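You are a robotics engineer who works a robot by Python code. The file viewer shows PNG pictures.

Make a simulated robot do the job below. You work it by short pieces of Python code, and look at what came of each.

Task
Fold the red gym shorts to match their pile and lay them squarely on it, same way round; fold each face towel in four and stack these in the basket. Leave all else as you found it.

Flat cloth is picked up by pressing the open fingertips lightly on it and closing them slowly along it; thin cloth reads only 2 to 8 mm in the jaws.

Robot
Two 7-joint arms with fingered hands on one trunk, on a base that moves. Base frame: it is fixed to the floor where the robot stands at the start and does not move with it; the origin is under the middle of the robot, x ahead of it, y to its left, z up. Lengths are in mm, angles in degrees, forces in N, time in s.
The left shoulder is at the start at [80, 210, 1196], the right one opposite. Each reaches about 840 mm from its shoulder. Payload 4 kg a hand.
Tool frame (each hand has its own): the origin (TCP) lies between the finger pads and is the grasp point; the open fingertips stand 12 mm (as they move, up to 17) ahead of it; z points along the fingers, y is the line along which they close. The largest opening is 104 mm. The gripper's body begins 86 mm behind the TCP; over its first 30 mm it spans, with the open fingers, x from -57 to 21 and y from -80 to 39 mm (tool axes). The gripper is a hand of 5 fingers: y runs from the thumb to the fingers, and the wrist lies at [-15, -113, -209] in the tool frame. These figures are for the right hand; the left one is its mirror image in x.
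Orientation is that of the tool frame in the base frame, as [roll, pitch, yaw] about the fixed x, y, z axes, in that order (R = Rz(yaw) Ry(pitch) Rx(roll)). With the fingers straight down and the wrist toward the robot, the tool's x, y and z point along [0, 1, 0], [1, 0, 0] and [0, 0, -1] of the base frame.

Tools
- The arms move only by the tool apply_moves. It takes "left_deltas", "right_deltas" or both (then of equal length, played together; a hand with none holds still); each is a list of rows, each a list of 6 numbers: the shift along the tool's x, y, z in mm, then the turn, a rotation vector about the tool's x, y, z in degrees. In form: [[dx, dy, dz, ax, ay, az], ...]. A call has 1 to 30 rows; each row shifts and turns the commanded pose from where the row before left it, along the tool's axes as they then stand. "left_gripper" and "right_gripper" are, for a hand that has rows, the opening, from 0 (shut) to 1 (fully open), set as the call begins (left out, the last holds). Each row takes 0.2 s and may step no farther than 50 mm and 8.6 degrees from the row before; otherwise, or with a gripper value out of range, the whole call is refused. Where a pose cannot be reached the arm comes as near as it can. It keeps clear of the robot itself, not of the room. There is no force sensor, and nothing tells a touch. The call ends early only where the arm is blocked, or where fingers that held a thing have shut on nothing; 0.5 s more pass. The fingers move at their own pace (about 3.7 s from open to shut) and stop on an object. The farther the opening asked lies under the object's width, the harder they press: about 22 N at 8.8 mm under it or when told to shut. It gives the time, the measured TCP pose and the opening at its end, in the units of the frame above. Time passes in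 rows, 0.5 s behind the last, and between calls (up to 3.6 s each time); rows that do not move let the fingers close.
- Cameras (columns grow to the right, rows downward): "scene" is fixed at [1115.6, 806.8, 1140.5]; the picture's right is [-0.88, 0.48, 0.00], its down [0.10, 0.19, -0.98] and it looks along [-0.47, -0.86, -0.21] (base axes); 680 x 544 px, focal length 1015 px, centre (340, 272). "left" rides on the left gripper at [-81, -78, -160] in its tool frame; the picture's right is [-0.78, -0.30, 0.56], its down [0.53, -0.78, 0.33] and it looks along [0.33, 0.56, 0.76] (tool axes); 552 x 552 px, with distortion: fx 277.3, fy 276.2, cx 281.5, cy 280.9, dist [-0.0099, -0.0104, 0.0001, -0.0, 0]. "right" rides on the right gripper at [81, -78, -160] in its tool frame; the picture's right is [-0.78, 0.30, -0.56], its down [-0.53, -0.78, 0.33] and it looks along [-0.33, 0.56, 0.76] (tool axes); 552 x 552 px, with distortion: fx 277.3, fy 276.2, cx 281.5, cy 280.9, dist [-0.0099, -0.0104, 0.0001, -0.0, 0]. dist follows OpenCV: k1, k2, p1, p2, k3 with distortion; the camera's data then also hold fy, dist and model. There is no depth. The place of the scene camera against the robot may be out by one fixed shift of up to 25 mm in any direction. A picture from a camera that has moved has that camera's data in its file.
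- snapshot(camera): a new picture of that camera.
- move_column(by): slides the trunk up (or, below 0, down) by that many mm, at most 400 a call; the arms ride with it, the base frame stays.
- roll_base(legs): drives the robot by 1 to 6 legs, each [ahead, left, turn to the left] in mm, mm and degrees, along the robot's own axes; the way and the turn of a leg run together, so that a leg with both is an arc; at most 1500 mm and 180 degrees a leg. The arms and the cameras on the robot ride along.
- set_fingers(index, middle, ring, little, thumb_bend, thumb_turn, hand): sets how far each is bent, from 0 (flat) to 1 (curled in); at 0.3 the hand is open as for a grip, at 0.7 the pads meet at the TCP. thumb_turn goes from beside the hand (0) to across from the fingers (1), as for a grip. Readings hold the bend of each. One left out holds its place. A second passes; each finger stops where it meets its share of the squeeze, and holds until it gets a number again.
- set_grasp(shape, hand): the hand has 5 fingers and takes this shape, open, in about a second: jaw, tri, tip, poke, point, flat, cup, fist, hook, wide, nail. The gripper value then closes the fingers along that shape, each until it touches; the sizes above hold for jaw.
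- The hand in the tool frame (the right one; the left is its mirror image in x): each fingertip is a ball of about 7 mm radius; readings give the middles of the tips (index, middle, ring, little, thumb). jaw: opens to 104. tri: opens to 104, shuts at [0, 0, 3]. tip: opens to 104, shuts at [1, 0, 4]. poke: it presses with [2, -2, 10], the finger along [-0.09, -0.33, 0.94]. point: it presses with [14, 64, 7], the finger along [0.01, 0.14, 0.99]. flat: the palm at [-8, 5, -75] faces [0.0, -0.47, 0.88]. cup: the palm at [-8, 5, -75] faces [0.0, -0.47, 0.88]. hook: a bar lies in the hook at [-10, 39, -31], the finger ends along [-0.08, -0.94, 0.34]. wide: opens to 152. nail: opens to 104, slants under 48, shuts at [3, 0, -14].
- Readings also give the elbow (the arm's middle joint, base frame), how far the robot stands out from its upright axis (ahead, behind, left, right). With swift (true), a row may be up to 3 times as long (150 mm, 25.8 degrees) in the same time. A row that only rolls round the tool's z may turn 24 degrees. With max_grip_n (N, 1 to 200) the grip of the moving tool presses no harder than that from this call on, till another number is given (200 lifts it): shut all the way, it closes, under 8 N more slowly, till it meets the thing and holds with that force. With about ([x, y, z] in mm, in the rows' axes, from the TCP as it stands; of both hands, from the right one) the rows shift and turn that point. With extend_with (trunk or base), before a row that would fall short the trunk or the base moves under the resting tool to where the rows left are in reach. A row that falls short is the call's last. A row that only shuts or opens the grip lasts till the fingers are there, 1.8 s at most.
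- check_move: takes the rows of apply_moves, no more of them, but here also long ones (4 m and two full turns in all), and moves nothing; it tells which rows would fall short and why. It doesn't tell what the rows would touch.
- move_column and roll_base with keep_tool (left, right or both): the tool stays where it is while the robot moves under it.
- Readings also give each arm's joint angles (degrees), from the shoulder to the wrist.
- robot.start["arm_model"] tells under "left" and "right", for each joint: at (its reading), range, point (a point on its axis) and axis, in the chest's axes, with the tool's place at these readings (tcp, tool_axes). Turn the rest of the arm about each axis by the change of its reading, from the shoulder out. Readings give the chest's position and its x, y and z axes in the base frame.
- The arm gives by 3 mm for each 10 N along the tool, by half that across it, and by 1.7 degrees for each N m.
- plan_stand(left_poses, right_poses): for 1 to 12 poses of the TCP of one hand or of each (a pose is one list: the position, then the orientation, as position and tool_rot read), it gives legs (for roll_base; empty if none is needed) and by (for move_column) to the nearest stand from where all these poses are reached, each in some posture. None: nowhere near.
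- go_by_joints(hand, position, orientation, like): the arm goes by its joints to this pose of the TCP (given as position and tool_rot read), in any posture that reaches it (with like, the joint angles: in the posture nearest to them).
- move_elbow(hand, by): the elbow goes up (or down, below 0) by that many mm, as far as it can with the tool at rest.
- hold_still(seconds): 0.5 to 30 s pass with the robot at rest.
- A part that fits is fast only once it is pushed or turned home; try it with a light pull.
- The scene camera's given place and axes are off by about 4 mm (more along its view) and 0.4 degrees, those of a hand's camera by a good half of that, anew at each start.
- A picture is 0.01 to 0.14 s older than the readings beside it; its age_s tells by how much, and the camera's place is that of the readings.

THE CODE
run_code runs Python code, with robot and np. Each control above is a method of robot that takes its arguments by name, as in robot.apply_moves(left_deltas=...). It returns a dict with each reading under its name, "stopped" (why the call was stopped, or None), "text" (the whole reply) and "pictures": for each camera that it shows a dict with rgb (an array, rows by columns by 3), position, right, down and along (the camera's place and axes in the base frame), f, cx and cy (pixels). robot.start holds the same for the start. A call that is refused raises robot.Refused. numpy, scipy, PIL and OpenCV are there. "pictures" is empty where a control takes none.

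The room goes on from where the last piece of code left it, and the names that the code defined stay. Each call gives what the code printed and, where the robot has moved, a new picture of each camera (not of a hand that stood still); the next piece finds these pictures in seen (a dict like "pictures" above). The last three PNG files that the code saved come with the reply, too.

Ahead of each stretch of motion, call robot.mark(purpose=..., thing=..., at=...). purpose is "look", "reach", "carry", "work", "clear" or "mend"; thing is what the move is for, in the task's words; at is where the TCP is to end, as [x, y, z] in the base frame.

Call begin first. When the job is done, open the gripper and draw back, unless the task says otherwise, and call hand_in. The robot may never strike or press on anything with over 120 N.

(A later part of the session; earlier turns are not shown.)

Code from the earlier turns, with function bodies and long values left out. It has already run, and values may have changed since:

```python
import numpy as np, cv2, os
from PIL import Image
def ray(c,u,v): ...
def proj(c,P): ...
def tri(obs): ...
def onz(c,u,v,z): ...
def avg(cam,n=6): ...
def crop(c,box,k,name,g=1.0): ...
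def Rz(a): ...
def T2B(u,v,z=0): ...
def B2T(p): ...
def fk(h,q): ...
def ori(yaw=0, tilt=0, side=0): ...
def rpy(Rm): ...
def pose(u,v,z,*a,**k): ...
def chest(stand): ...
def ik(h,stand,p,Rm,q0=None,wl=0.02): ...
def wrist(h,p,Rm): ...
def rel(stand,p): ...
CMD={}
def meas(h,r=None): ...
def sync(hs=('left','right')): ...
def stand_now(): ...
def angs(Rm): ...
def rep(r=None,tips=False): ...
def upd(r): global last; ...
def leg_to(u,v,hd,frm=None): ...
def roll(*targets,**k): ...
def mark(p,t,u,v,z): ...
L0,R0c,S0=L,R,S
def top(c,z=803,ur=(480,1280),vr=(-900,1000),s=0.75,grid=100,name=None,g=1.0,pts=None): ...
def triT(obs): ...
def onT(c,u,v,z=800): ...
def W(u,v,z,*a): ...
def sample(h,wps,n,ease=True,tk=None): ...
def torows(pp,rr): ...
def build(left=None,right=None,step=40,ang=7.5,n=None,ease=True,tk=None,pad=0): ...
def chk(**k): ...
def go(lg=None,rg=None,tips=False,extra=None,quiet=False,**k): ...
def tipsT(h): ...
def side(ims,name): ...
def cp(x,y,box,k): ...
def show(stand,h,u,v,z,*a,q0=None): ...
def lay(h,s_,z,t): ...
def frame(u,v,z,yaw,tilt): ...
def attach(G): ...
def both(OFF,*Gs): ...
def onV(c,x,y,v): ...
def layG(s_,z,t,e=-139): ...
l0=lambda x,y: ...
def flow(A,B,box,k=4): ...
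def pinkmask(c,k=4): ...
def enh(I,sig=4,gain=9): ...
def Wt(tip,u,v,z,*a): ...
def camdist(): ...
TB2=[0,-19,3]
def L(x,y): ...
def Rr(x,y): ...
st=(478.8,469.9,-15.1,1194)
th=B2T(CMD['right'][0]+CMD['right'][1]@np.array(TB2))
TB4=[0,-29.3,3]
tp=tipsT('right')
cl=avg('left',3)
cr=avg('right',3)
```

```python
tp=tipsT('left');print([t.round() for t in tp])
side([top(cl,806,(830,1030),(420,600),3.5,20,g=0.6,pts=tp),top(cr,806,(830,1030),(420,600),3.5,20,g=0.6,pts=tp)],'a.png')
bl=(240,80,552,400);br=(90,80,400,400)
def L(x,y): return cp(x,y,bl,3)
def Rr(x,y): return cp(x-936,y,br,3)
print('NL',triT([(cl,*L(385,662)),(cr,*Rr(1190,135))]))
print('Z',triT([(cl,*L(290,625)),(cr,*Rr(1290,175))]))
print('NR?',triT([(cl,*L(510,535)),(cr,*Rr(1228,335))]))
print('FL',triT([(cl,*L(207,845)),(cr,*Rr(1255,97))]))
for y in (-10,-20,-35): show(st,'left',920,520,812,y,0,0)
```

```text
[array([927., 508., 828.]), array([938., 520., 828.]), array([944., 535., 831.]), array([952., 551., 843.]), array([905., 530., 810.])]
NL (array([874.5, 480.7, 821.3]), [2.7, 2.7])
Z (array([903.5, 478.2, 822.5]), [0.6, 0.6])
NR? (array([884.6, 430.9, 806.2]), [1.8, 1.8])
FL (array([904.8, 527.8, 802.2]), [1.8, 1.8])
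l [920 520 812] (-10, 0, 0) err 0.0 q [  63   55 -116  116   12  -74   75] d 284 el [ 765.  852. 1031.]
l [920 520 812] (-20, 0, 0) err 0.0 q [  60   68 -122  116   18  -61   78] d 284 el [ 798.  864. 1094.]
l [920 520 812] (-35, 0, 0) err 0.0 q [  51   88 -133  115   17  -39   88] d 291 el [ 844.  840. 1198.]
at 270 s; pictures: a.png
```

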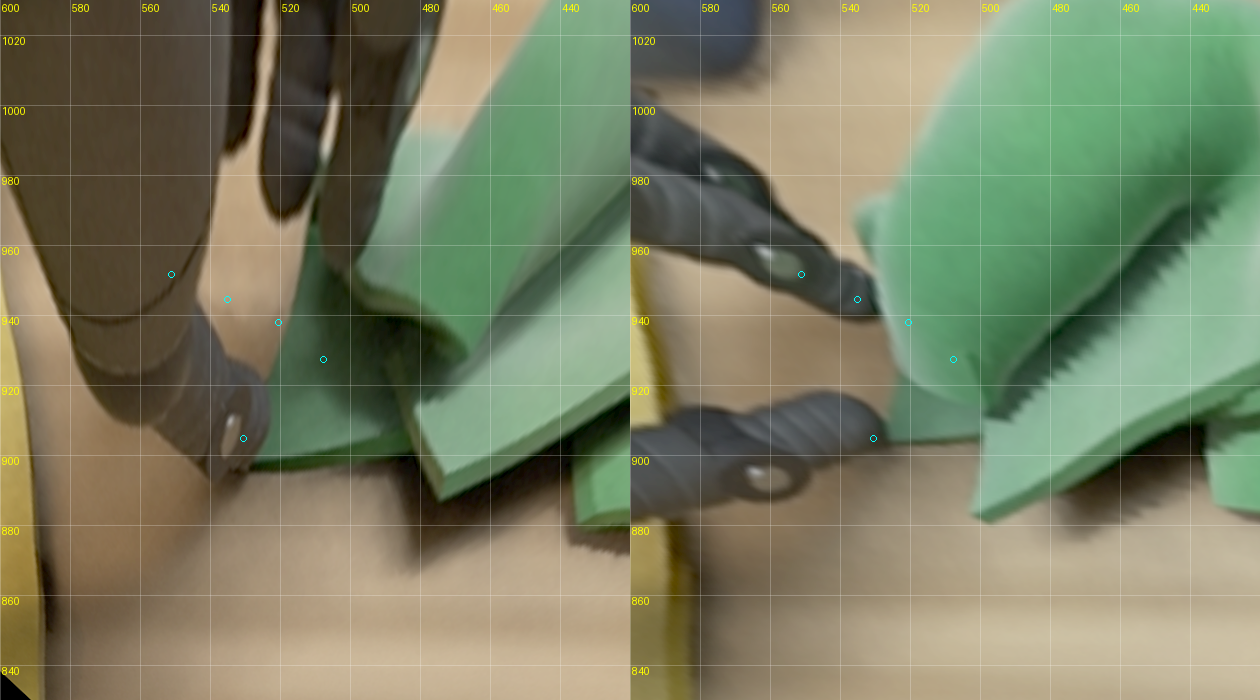

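```python
mark('mend','green face towel, left corner',920,518,812)
go(left=[Wt([0,-11,3],905,529,809.3,-38,7,0)],n=5,lg=0.07,tips=True)
r=upd(robot.set_fingers(index=0.52,middle=0.52,ring=0.52,little=0.54,hand='left'));rep(tips=True)
tp=tipsT('left');print([t.round() for t in tp])
cl=avg('left',3);cr=avg('right',3)
side([crop(cl,(180,200,440,420),3,'x.png',0.6),crop(cr,(130,60,330,220),4,'x.png',0.6)],'a.png')
```

```text
t 271.3 stopped stopped in row 5 (left hand): the held thing left the tool; the commanded pose is now the measured one stand (np.float64(478.8), np.float64(469.9), -15.1, 1194.2)
  l [914.4 524.8 814.3] [-38.1   7.   -0.2] dev [1.1 2.3 0.7] w 5.9 q [  63   81 -134  118    2  -37   85] el [ 800.  882. 1160.]
    tips [[-5.9, 10.7, 4.3], [11.0, 11.5, 4.9], [27.2, 12.0, 1.2], [42.0, 12.9, -12.0], [0.3, -11.5, 3.3]] [0.68, 0.67, 0.67, 0.67, 0.68, 1.0]
  r [924.6 305.6 838.2] [55.   0.1 -0.1] dev [-0.4  0.6  0.2] w 0.0 q [ 41  60 -91  90  74 -54 -25] el [ 631.   20. 1043.]
    tips [[8.5, 6.1, 5.0], [-10.8, 3.0, 5.1], [-28.2, -1.4, 0.8], [-42.4, 1.8, -12.1], [1.2, -8.0, 4.1]] [0.68, 0.71, 0.72, 0.72, 0.7, 1.0]
time: 271.3
left_position: [956.7, 443.1, 814.3]
left_tool_rot: [173.0, 0.2, 46.9]
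left_grip_width: 5.9
left_shape: jaw
left_bend: [0.68, 0.67, 0.67, 0.67, 0.68, 1.0]
left_fingertips: [[-5.9, 10.7, 4.3], [11.0, 11.5, 4.9], [27.2, 12.0, 1.2], [42.0, 12.9, -12.0], [0.3, -11.5, 3.3]]
left_joint angles: [63.1, 80.8, -134.3, 117.9, 1.7, -37.1, 84.9]
left_elbow: [874.0, 809.0, 1160.0]
right_position: [947.7, 223.9, 838.2]
right_tool_rot: [179.9, 0.1, 140.0]
right_grip_width: 0.0
right_shape: jaw
right_bend: [0.68, 0.71, 0.72, 0.72, 0.7, 1.0]
right_fingertips: [[8.5, 6.1, 5.0], [-10.8, 3.0, 5.1], [-28.2, -1.4, 0.8], [-42.4, 1.8, -12.1], [1.2, -8.0, 4.1]]
right_joint angles: [40.6, 59.6, -90.9, 89.8, 74.5, -54.5, -25.4]
right_elbow: [630.0, -35.0, 1043.0]
left joints allow a turn about the tool's z of: [320.0, -90.0]
trunk travel left (down, up): [-569.0, 271.0]
robot x, y, heading: [517.9, 426.4, -20.1]
stands out: [540.0, 270.0, 550.0, 470.0]
chest position: [521.3, 425.0, 1194.2]
chest axes: [[0.9389, -0.3441, -0.0023], [0.3441, 0.9389, -0.0004], [0.0023, -0.0004, 1.0]]
stopped in row 5 (left hand): the held thing left the tool; the commanded pose is now the measured one
t 273.2 stopped None stand (np.float64(478.8), np.float64(469.9), -15.1, 1194.2)
  l [914.4 523.4 813.9] [-38.1   7.   -0.2] dev [ 0.  -1.4 -0.4] w 27.3 q [  63   80 -134  118    2  -37   85] el [ 801.  881. 1159.]
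    tips [[-6.1, 30.1, 3.9], [11.3, 30.3, 4.4], [26.8, 30.7, -0.4], [41.7, 30.0, -13.1], [0.3, -11.5, 3.3]] [0.52, 0.52, 0.52, 0.54, 0.67, 1.0]
  r [924.8 305.7 838. ] [55.   0.1 -0.1] dev [-0.2  0.7  0. ] w 0.0 q [ 41  60 -91  90  74 -54 -26] el [ 631.   20. 1043.]
    tips [[8.5, 6.1, 5.0], [-10.8, 3.0, 5.1], [-28.2, -1.4, 0.8], [-42.4, 1.8, -12.1], [1.2, -8.0, 4.1]] [0.68, 0.71, 0.72, 0.72, 0.7, 1.0]
[array([934., 500., 814.]), array([945., 513., 813.]), array([955., 526., 818.]), array([962., 539., 830.]), array([906., 530., 809.])]
at 273 s; pictures: scene, left, x.png, a.png
```

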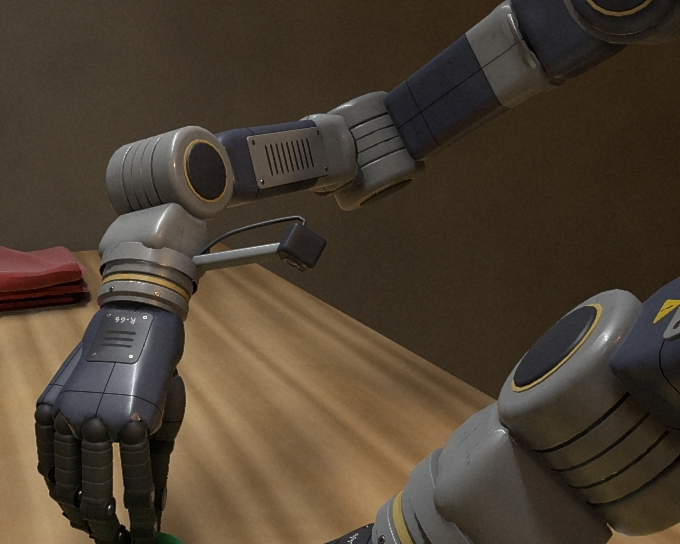

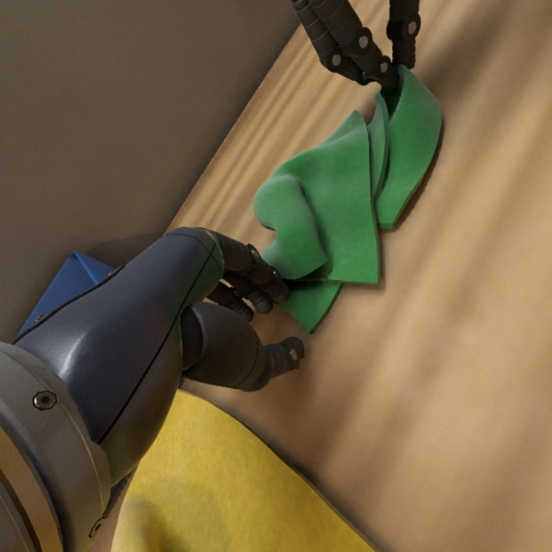

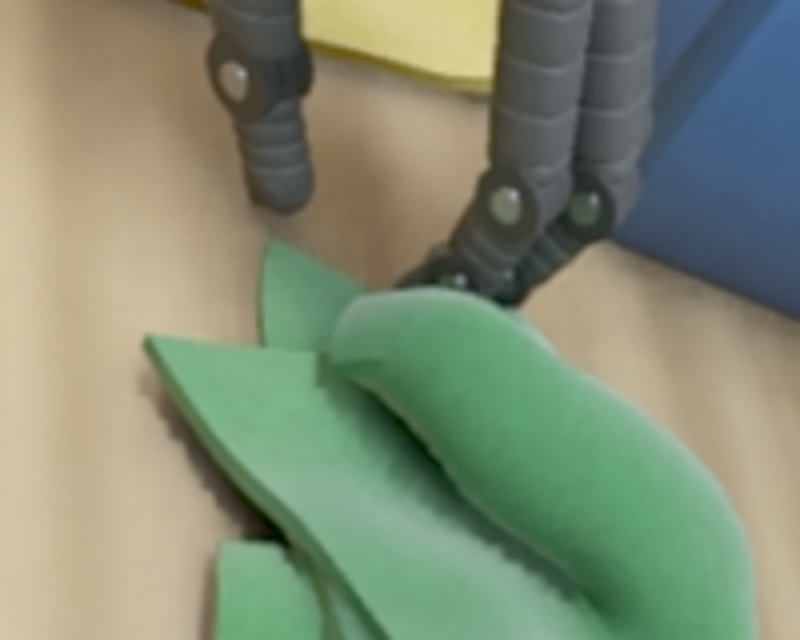

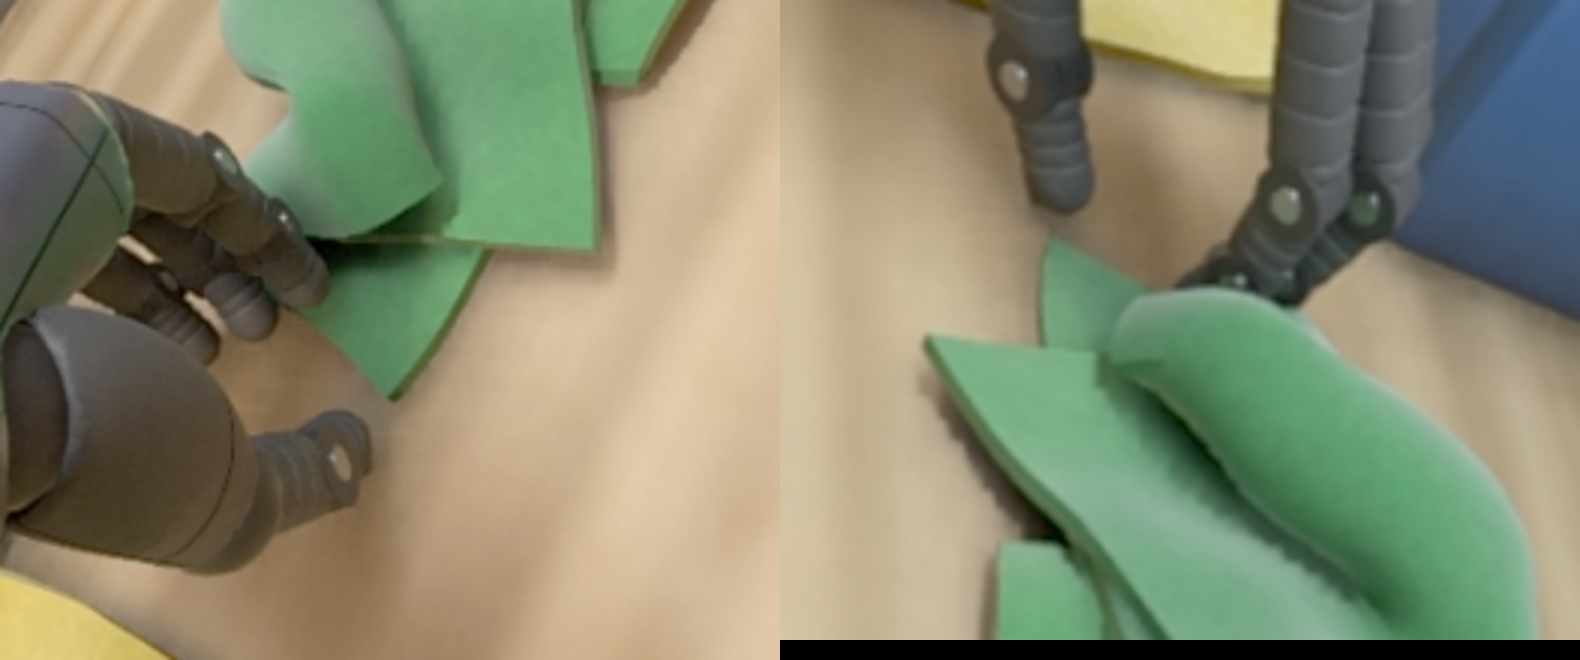

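```python
print('FL',triT([(cl,*cp(392,393,(180,200,440,420),3)),(cr,*cp(272,238,(130,60,330,220),4))]))
side([top(cl,805,(850,1010),(430,570),4.5,10,g=0.6,pts=tp),top(cr,805,(850,1010),(430,570),4.5,10,g=0.6,pts=tp)],'a.png')
```

```text
FL (array([903.5, 515.1, 805.9]), [1.8, 1.8])
at 273 s; pictures: a.png
```

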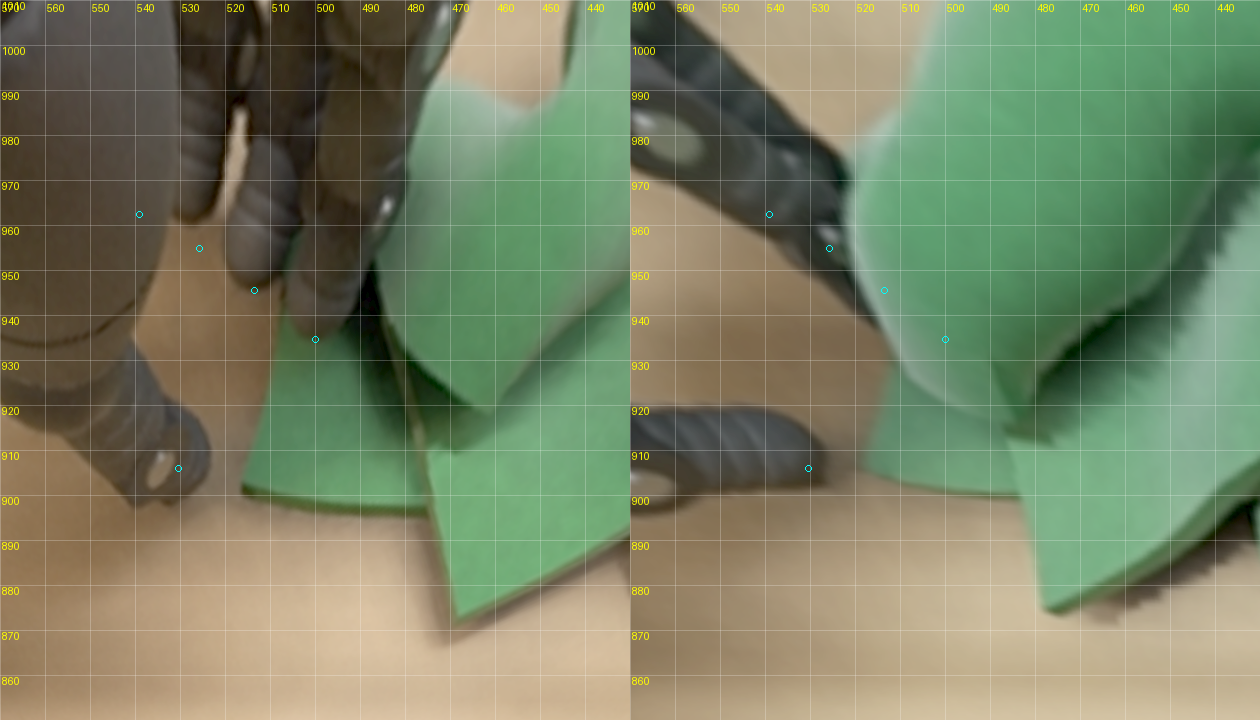

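```python
TBx=[0,-11.5,3.3]
go(left=[Wt(TBx,905,520,816,-24,4,0),Wt(TBx,905,508,815,-10,1,0),Wt(TBx,905,507,808.7,-9,0,0)],n=5,quiet=True)
p=B2T(CMD['left'][0]);print(p)
go(left=[W(p[0],p[1],811.5,-9,0,0)],n=2,pad=5,lg=0,quiet=True)
go(left=[W(p[0]-6,p[1]+8,838,-15,0,0)],n=4,tips=True)
cl=avg('left',3);cr=avg('right',3)
side([crop(cl,(200,100,480,420),3,'x.png',0.6),crop(cr,(100,40,350,360),3,'x.png',0.6)],'a.png')
```

```text
[916.4 505.2 812. ]
t 280.3 stopped None stand (np.float64(478.8), np.float64(469.9), -15.1, 1194.2)
  l [910.2 511.2 838.1] [-15.   -0.1   0.1] dev [-0.2 -2.   0.1] w 0.0 q [  53   75 -121  122   21  -69   91] el [ 832.  844. 1127.]
    tips [[-6.9, 6.9, 4.9], [12.4, -1.4, 4.0], [27.4, -0.4, 2.0], [42.2, 2.0, -12.1], [0.4, 4.4, 0.3]] [0.68, 0.72, 0.72, 0.72, 0.7, 1.0]
  r [924.7 305.6 838.2] [55.   0.1 -0.1] dev [-0.3  0.6  0.2] w 0.0 q [ 41  60 -91  90  74 -54 -26] el [ 631.   20. 1043.]
    tips [[8.5, 6.1, 5.0], [-10.8, 3.0, 5.1], [-28.2, -1.4, 0.8], [-42.4, 1.8, -12.1], [1.2, -8.0, 4.1]] [0.68, 0.71, 0.72, 0.72, 0.7, 1.0]
at 281 s; pictures: scene, left, x.png, a.png
```

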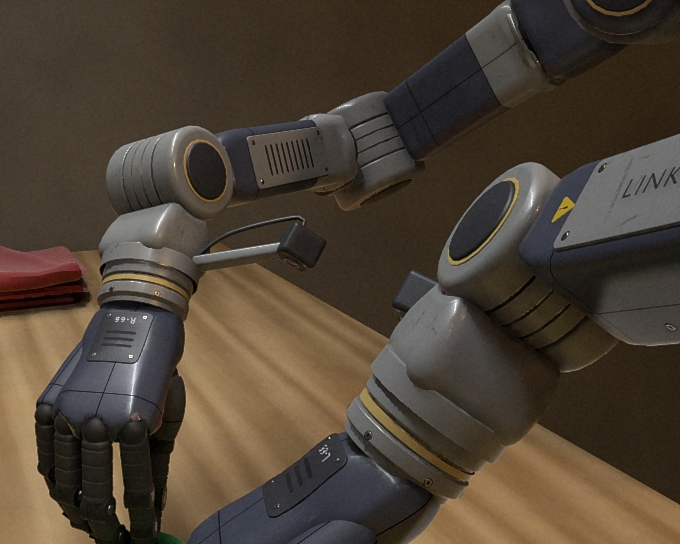

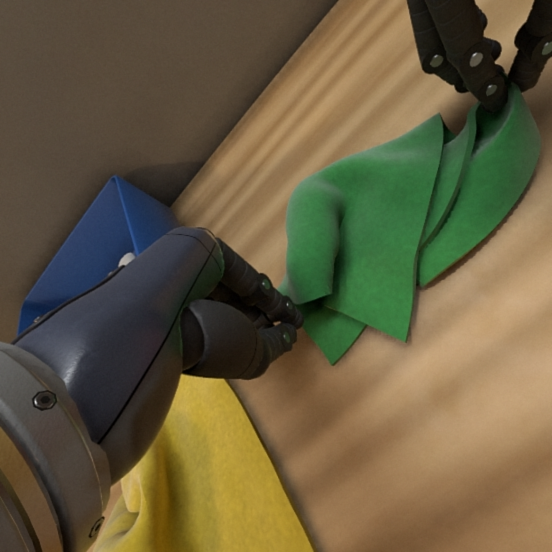

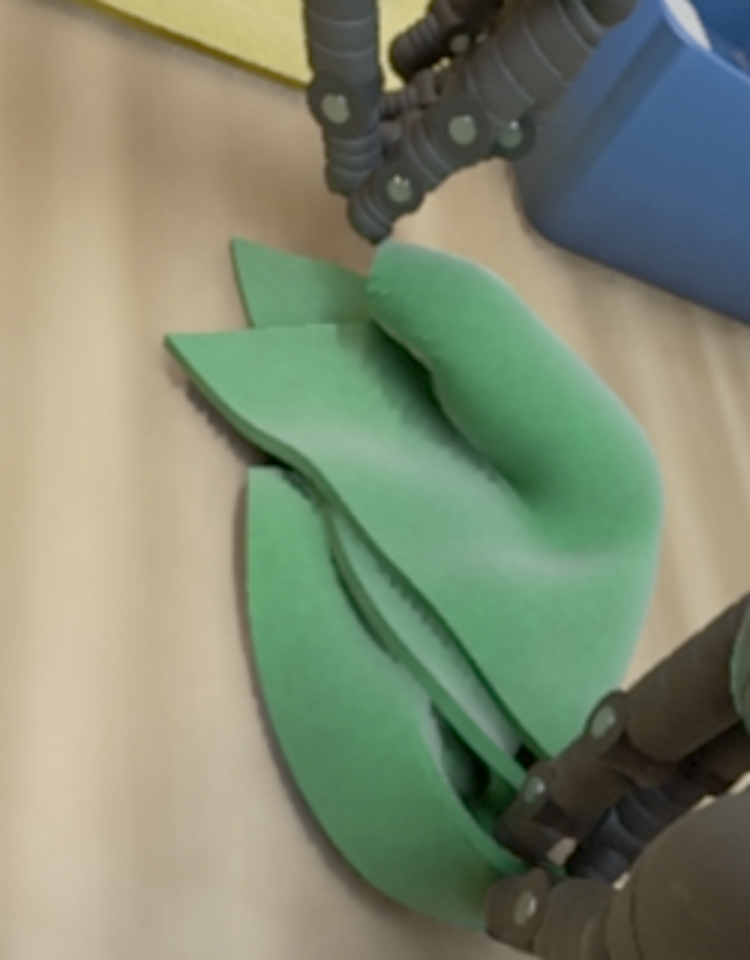

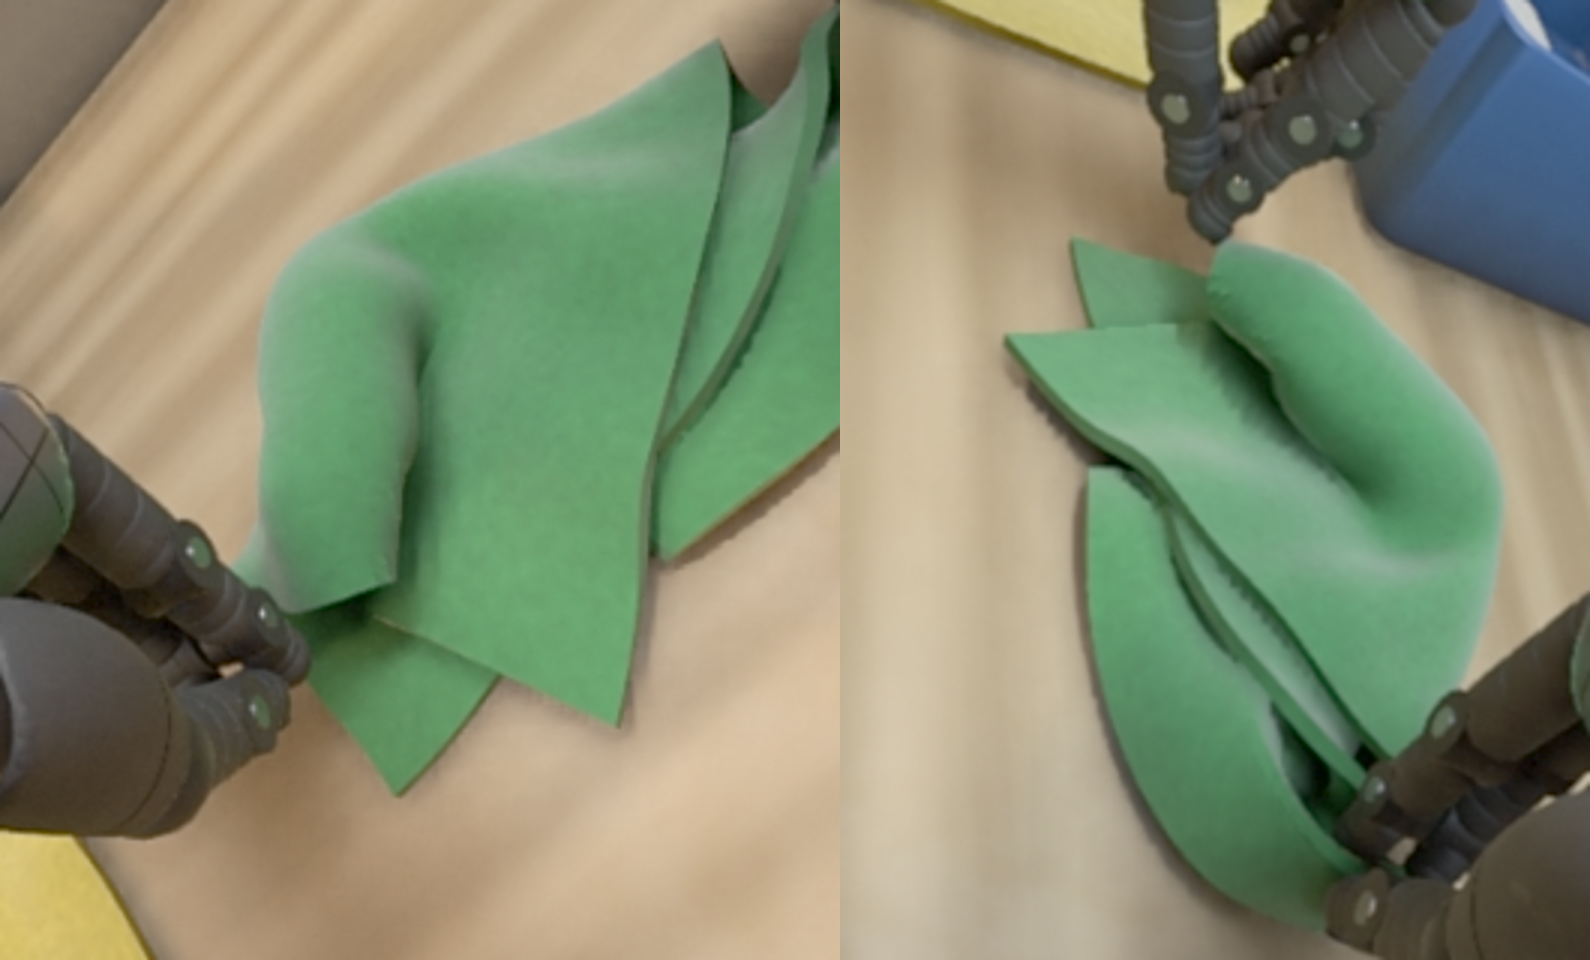

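```python
bl=(200,100,480,420);br=(100,40,350,360)
def L(x,y): return cp(x,y,bl,3)
def Rr(x,y): return cp(x-840,y,br,3)
print('FL',triT([(cl,*L(400,795)),(cr,*Rr(1073,240))]))
print('NL',triT([(cl,*L(618,725)),(cr,*Rr(1007,337))]))
print('Z',triT([(cl,*L(395,580)),(cr,*Rr(1212,300))]))
tp=tipsT('left')
side([top(cl,805,(840,1010),(420,570),4.5,10,g=0.6,pts=tp),top(cr,805,(840,1010),(420,570),4.5,10,g=0.6,pts=tp)],'a.png')
```

```text
FL (array([884.3, 508.3, 804.8]), [2.1, 2.1])
NL (array([861.3, 459.8, 811.1]), [1.9, 1.9])
Z (array([911.5, 470.9, 831.9]), [2.1, 2.1])
at 281 s; pictures: a.png
```

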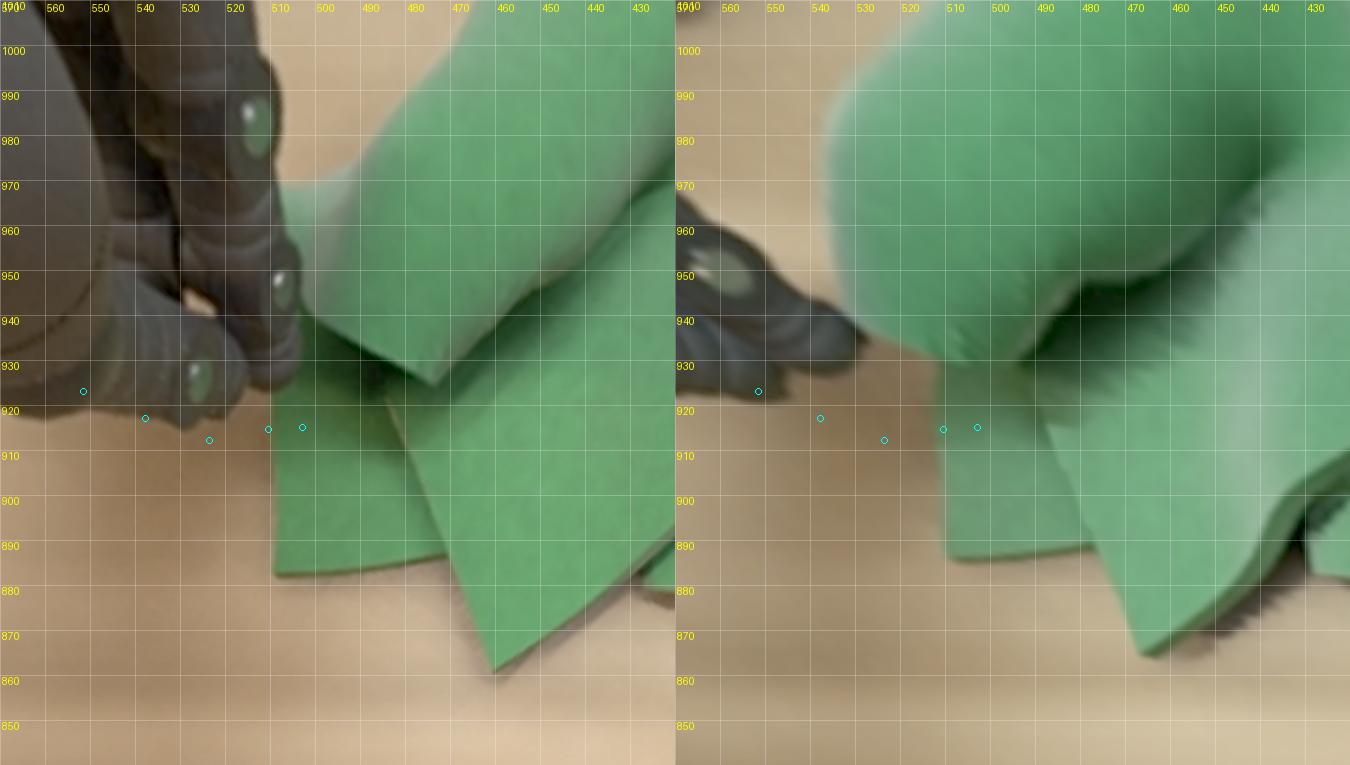

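```python
for st in [(350,330,0,1194),(380,350,0,1194)]:
    print(st)
    show(st,'right',880,250,1200,45,30,0)
    show(st,'right',880,250,1200,20,40,0)
    show(st,'right',880,250,1200,70,30,0)
    for a in [(0,0,-70),(-20,0,-70),(20,0,-70),(-20,20,-60),(30,0,-45),(0,0,-45)]:
        show(st,'left',880,300,940,*a,q0=[53,60,-100,110,20,-40,40])
    show(st,'left',820,470,1000,0,10,-60,q0=[53,60,-100,110,20,-40,40])
print(robot.start['arm_model']['left'].keys(), robot.start['arm_model']['left']['range'])
```

```text
(350, 330, 0, 1194)
r [ 880  250 1200] (45, 30, 0) err 0.0 q [ 48  84 -55 102  83 -59   7] d 347 el [ 614. -111. 1152.]
r [ 880  250 1200] (20, 40, 0) err 0.0 q [ 37  71 -51 119  34 -75  39] d 270 el [ 642.  -58. 1084.]
r [ 880  250 1200] (70, 30, 0) err 0.0 q [ 42  81 -50  83 110 -70 -31] d 423 el [ 637.  -87. 1137.]
l [880 300 940] (0, 0, -70) err 0.0 q [ 48  41 -86  91  73 -23  44] d 394 el [542. 699. 966.]
l [880 300 940] (-20, 0, -70) err 0.1 q [ 34  41 -63  73 102 -50   6] d 460 el [575. 662. 962.]
l [880 300 940] (20, 0, -70) err 0.0 q [ 47  16 -76 101  13 -30  81] d 352 el [468. 611. 904.]
l [880 300 940] (-20, 20, -60) err 0.0 q [  38   75 -116   79   33   24   96] d 440 el [ 648.  734. 1124.]
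l [880 300 940] (30, 0, -45) err 0.0 q [ 24  39 -74 104  -1 -73 108] d 339 el [590. 632. 958.]
l [880 300 940] (0, 0, -45) err 0.0 q [ 38  51 -81  97  42 -47  71] d 369 el [ 600.  698. 1005.]
l [ 820  470 1000] (0, 10, -60) err 0.0 q [ 85  38 -82 109  86 -51  18] d 315 el [422. 723. 955.]
(380, 350, 0, 1194)
r [ 880  250 1200] (45, 30, 0) err 0.0 q [ 54  82 -53 108  86 -61   7] d 321 el [ 619. -107. 1144.]
r [ 880  250 1200] (20, 40, 0) err 0.0 q [ 42  70 -50 125  38 -78  39] d 240 el [ 653.  -57. 1081.]
r [ 880  250 1200] (70, 30, 0) err 0.0 q [ 47  80 -49  89 112 -72 -29] d 399 el [ 644.  -85. 1128.]
l [880 300 940] (0, 0, -70) err 0.0 q [ 51  40 -92  96  57 -20  60] d 372 el [566. 723. 965.]
l [880 300 940] (-20, 0, -70) err 0.0 q [ 36  37 -66  80  95 -48  12] d 434 el [586. 678. 949.]
l [880 300 940] (20, 0, -70) err 0.0 q [ 52   8 -82 105   7 -32  79] d 335 el [465. 602. 896.]
l [880 300 940] (-20, 20, -60) err 0.0 q [  39   72 -115   85   36   18   88] d 415 el [ 668.  758. 1108.]
l [880 300 940] (30, 0, -45) err 0.0 q [ 20  37 -76 107  -6 -77 111] d 326 el [616. 639. 951.]
l [880 300 940] (0, 0, -45) err 0.0 q [ 36  47 -81 102  34 -51  76] d 346 el [622. 706. 988.]
l [ 820  470 1000] (0, 10, -60) err 0.0 q [ 93  41 -94 116  84 -44  22] d 283 el [427. 757. 968.]
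dict_keys(['at', 'range', 'point', 'axis', 'slides', 'tcp', 'tool_axes']) [[-107.0, 107.0], [-66.0, 124.0], [-147.0, 147.0], [2.0, 147.0], [-164.0, 164.0], [-115.0, 115.0], [-172.0, 172.0]]
at 281 s; pictures: none, as the robot has not moved
```

```python
mark('mend','green face towel, lift by its corner',880,250,1200)
k=dict(right=[W(935,290,940,50,8,0),W(970,255,1200,30,30,0)],left=[W(915,515,900,-15,3,-12),W(945,495,1000,-15,10,-50)],n=14)
rr=chk(**k)
if 'every row' in rr['text']:
    go(**k,lg=0.6,quiet=True)
    roll((350,330,0))
    cl=avg('left',3);cr=avg('right',3);cs=avg('scene',3)
    side([Image.fromarray(cl['rgb']),Image.fromarray(cr['rgb']),Image.fromarray(cs['rgb'])],'a.png')
```

```text
14 rows: every row is in reach
left fingertips at the last pose, as now bent (base frame): [[987.0, 398.0, 1004.0], [988.0, 414.0, 990.0], [997.0, 422.0, 979.0], [1006.0, 440.0, 977.0], [984.0, 408.0, 999.0]]
right fingertips at the last pose, as now bent (base frame): [[991.0, 181.0, 1200.0], [996.0, 162.0, 1198.0], [998.0, 145.0, 1200.0], [1001.0, 129.0, 1213.0], [982.0, 170.0, 1194.0]]
t 286.6 stopped None stand (np.float64(349.5), np.float64(331.1), -0.3, 1193.3)
  l [794.6 473.9 999.8] [ -0.1   9.9 -50. ] dev [0. 0. 0.] w 61.1 q [  80   95 -117  120   56    2   79] el [ 468.  837. 1229.]
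  r [ 878.2  249.6 1200.5] [44.9 30.1  0.1] dev [0. 0. 0.] w 0.0 q [ 48  84 -55 103  83 -59   8] el [ 614. -113. 1151.]
at 292 s; pictures: scene, right, left, a.png
```

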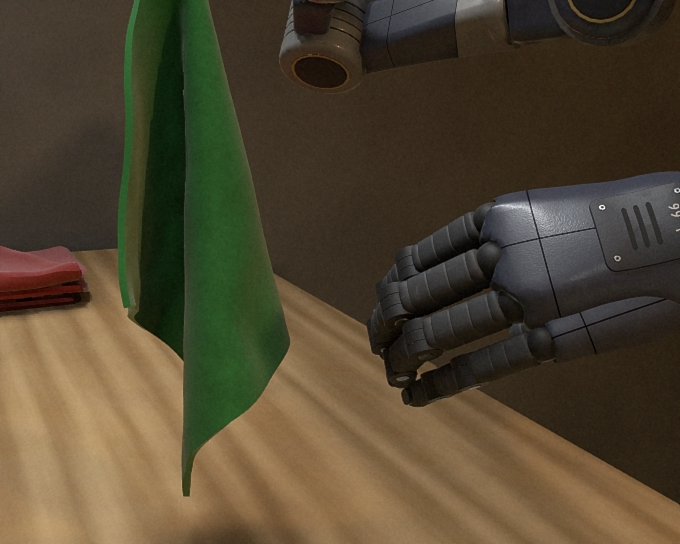

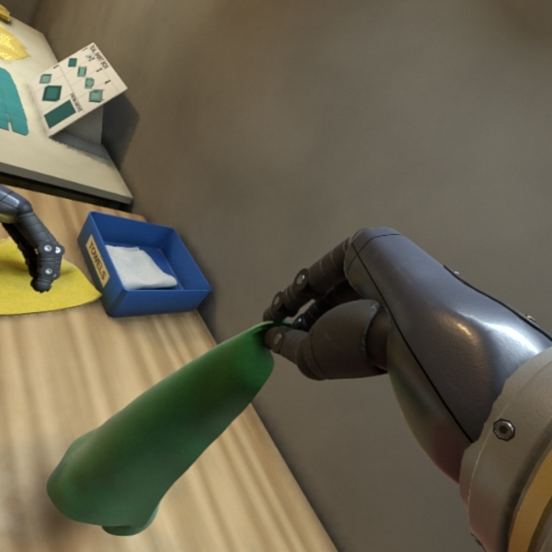

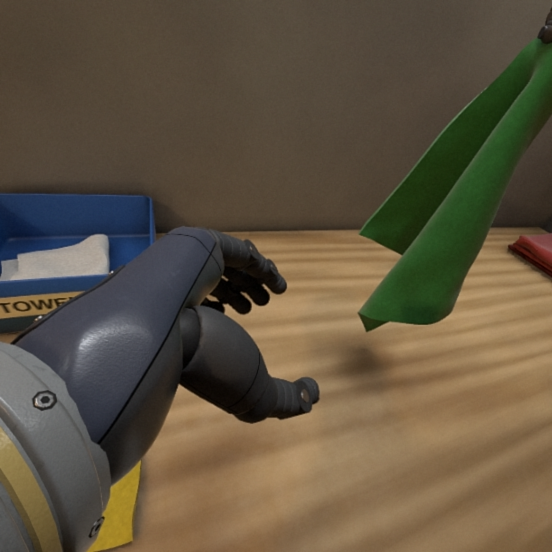

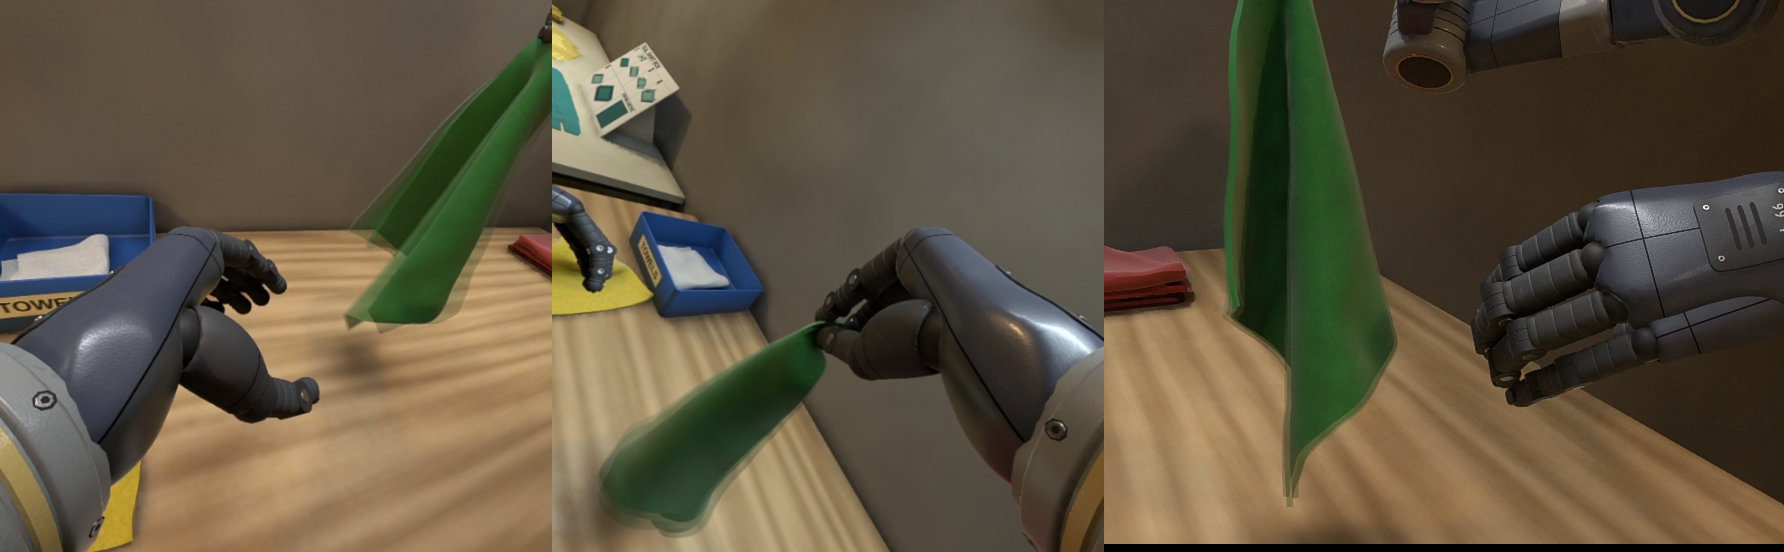

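```python
crop(cr,(0,20,160,220),6,'b.png',0.9)
ims=[]
for i in range(4):
    a=robot.snapshot(camera='left');b=robot.snapshot(camera='scene')
    print(a.get('time'),a['text'][:80].replace('\n',' '))
    ims.append((a['pictures']['left'],b['pictures']['scene']))
side([crop(x[0],(320,20,552,350),2,'x.png',0.7) for x in ims],'a.png')
```

```text
None taken
None taken
None taken
None taken
at 297 s; pictures: b.png, x.png, a.png
```

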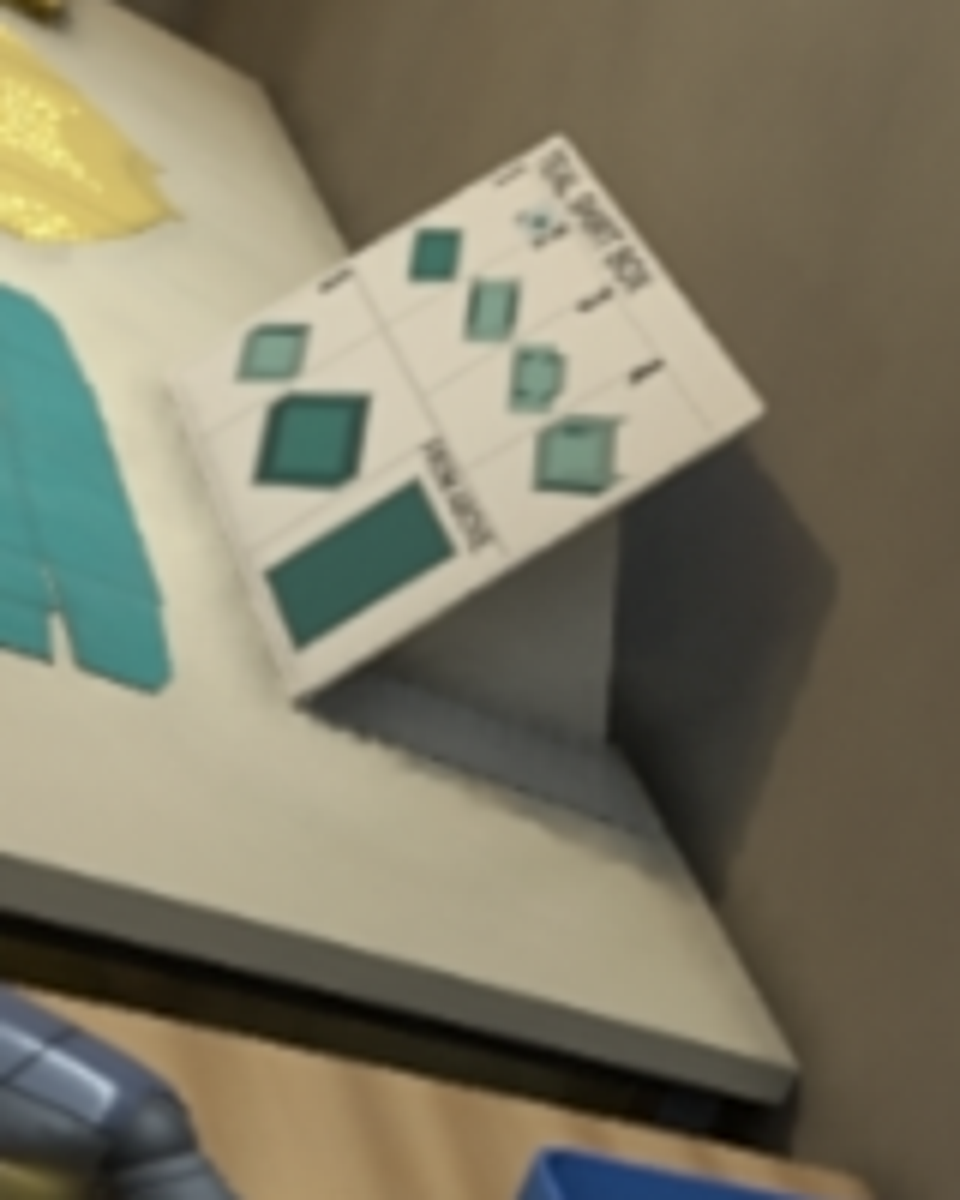

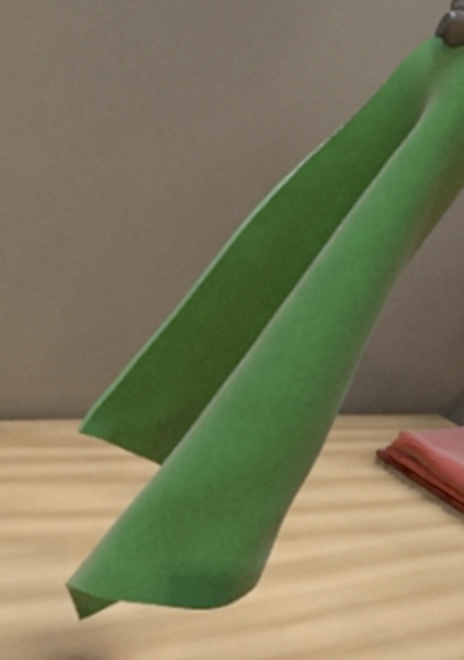

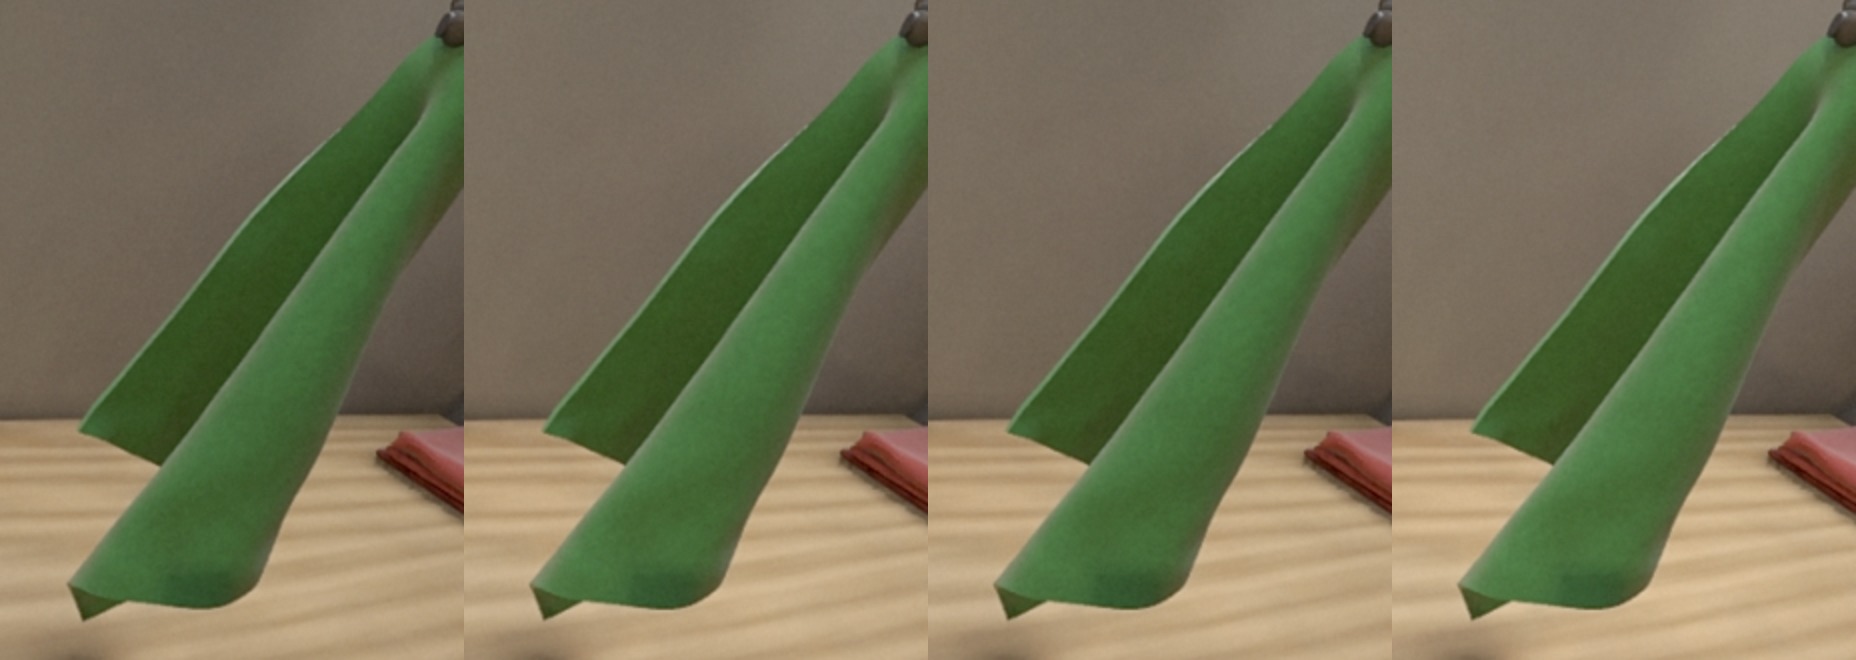

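```python
cl=avg('left',4);cs=avg('scene',4);cr=avg('right',4)
bl=(330,150,480,345);bs=(90,200,310,510)
side([crop(cl,bl,5,'x.png',0.7),crop(cs,bs,3,'x.png',0.6),crop(cr,(20,290,300,552),3,'x.png',0.6)],'a.png')
```

```text
at 297 s; pictures: x.png
```

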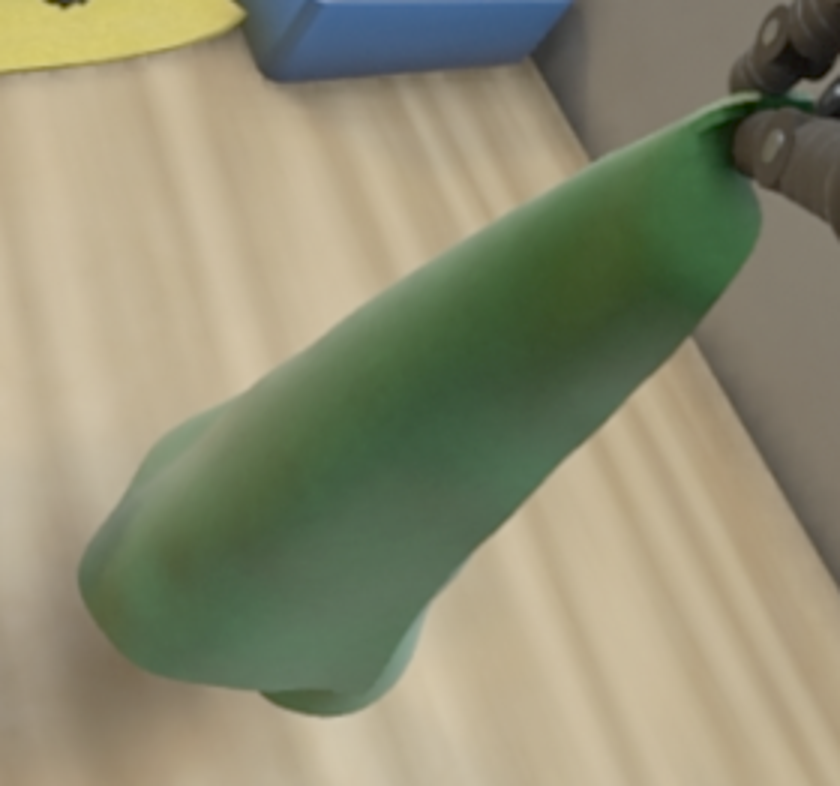

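```python
def cr_(c,box,k,g=1.0):
    a=(((c['rgb'].astype(float)/255)**g)*255).astype(np.uint8)
    I=Image.fromarray(a).crop(box);return I.resize((I.size[0]*k,I.size[1]*k),Image.BICUBIC)
side([cr_(cl,bl,5,0.7),cr_(cs,bs,3,0.6)],'c.png')
```

```text
at 297 s; pictures: c.png
```

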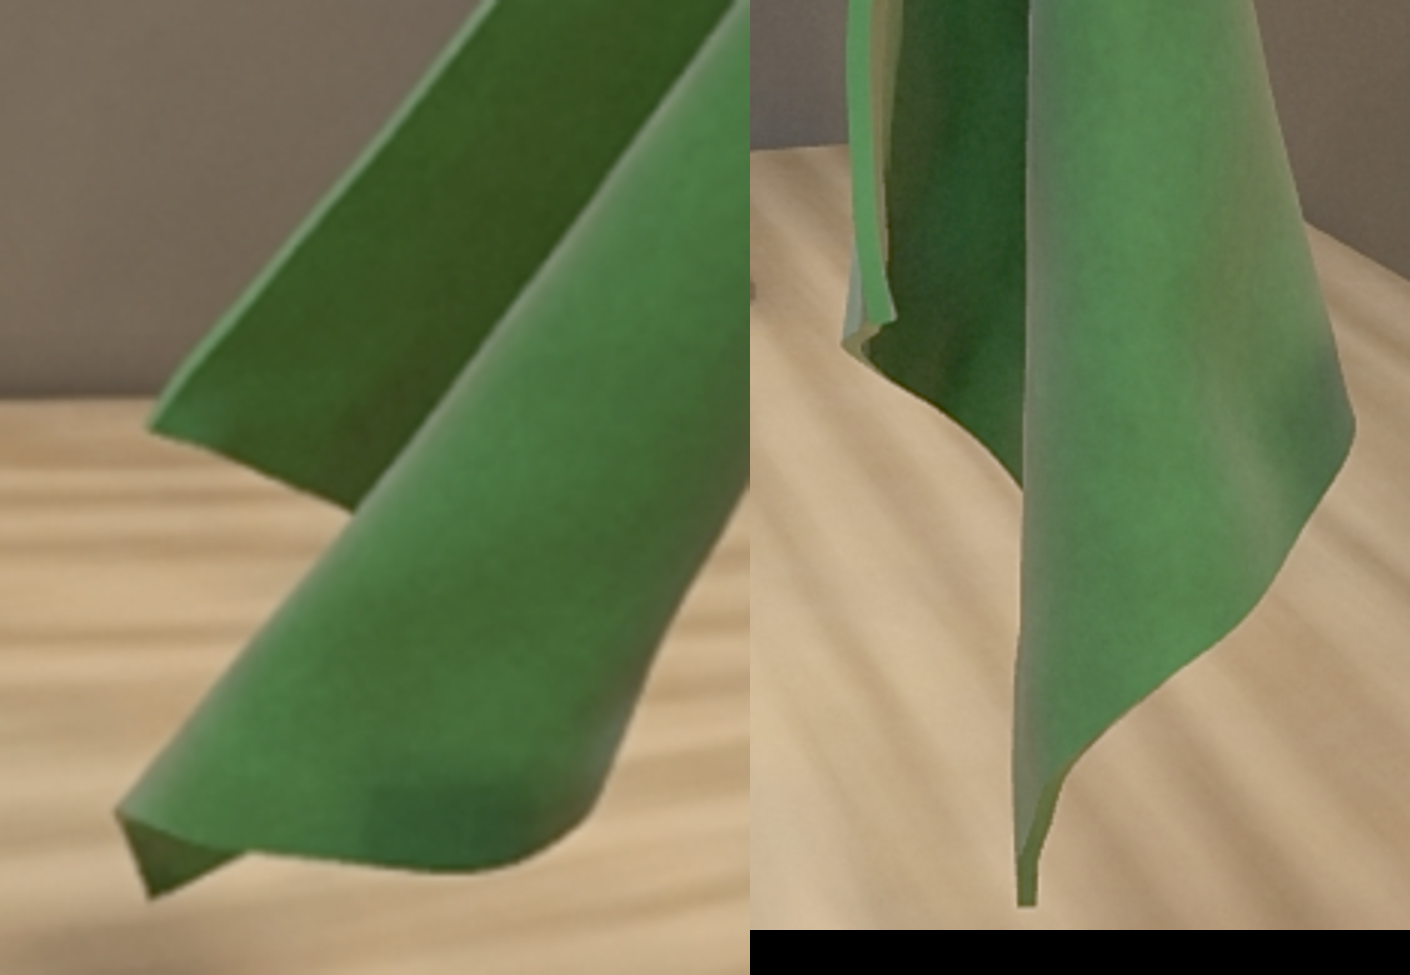

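```python
def L(x,y): return cp(x,y,bl,5)
def S(x,y): return cp(x-750,y,bs,3)
print('corner',triT([(cl,*L(148,430)),(cs,*S(886,320))]))
print('bottom',triT([(cl,*L(152,899)),(cs,*S(1027,906))]))
def best(ca,pa,cb,pts):
    out=[]
    for a,b in zip(pts[:-1],pts[1:]):
        for t in np.linspace(0,1,30):
            q=np.array(a)*(1-t)+np.array(b)*t;p,e=triT([(ca,*pa),(cb,*q)]);out.append((e[0],p))
    e,p=min(out,key=lambda x:x[0]);return p,e
edge=[S(886,320),S(872,250),S(860,150),S(857,60),S(860,0)]
for p in [(220,335),(300,240),(400,115)]: print('edge',best(cl,L(*p),cs,edge))
low=[S(886,320),S(862,335),S(853,350),S(880,378),S(960,425),S(1020,488)]
for p in [(200,447),(260,473),(345,510)]: print('low',best(cl,L(*p),cs,low))
for p in [(1030,200),(1026,500),(1015,800)]: print('sil',onT(cs,*S(*p),950))
print(B2T(cs['position']),S0['position'] if 'S0' in globals() else None)
```

```text
corner (array([920.3, 328.6, 994.4]), [1.9, 1.9])
bottom (array([885.3, 284.5, 847.2]), [1.7, 1.7])
edge (array([ 921.7,  317.9, 1017.1]), 0.1)
edge (array([ 920.3,  308.6, 1042.2]), 0.1)
edge (array([ 918.7,  298.7, 1063.1]), 8.5)
low (array([923. , 307.4, 984.7]), 0.0)
low (array([918.6, 288.5, 978.9]), 0.0)
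low (array([911.8, 260. , 970.2]), 0.0)
sil [809.8  14.1 950. ]
sil [889.5 308.4 950. ]
sil [931.7 459.9 950. ]
[1041.   901.  1140.5] [1115.6  806.8 1140.5]
at 297 s; pictures: none, as the robot has not moved
```

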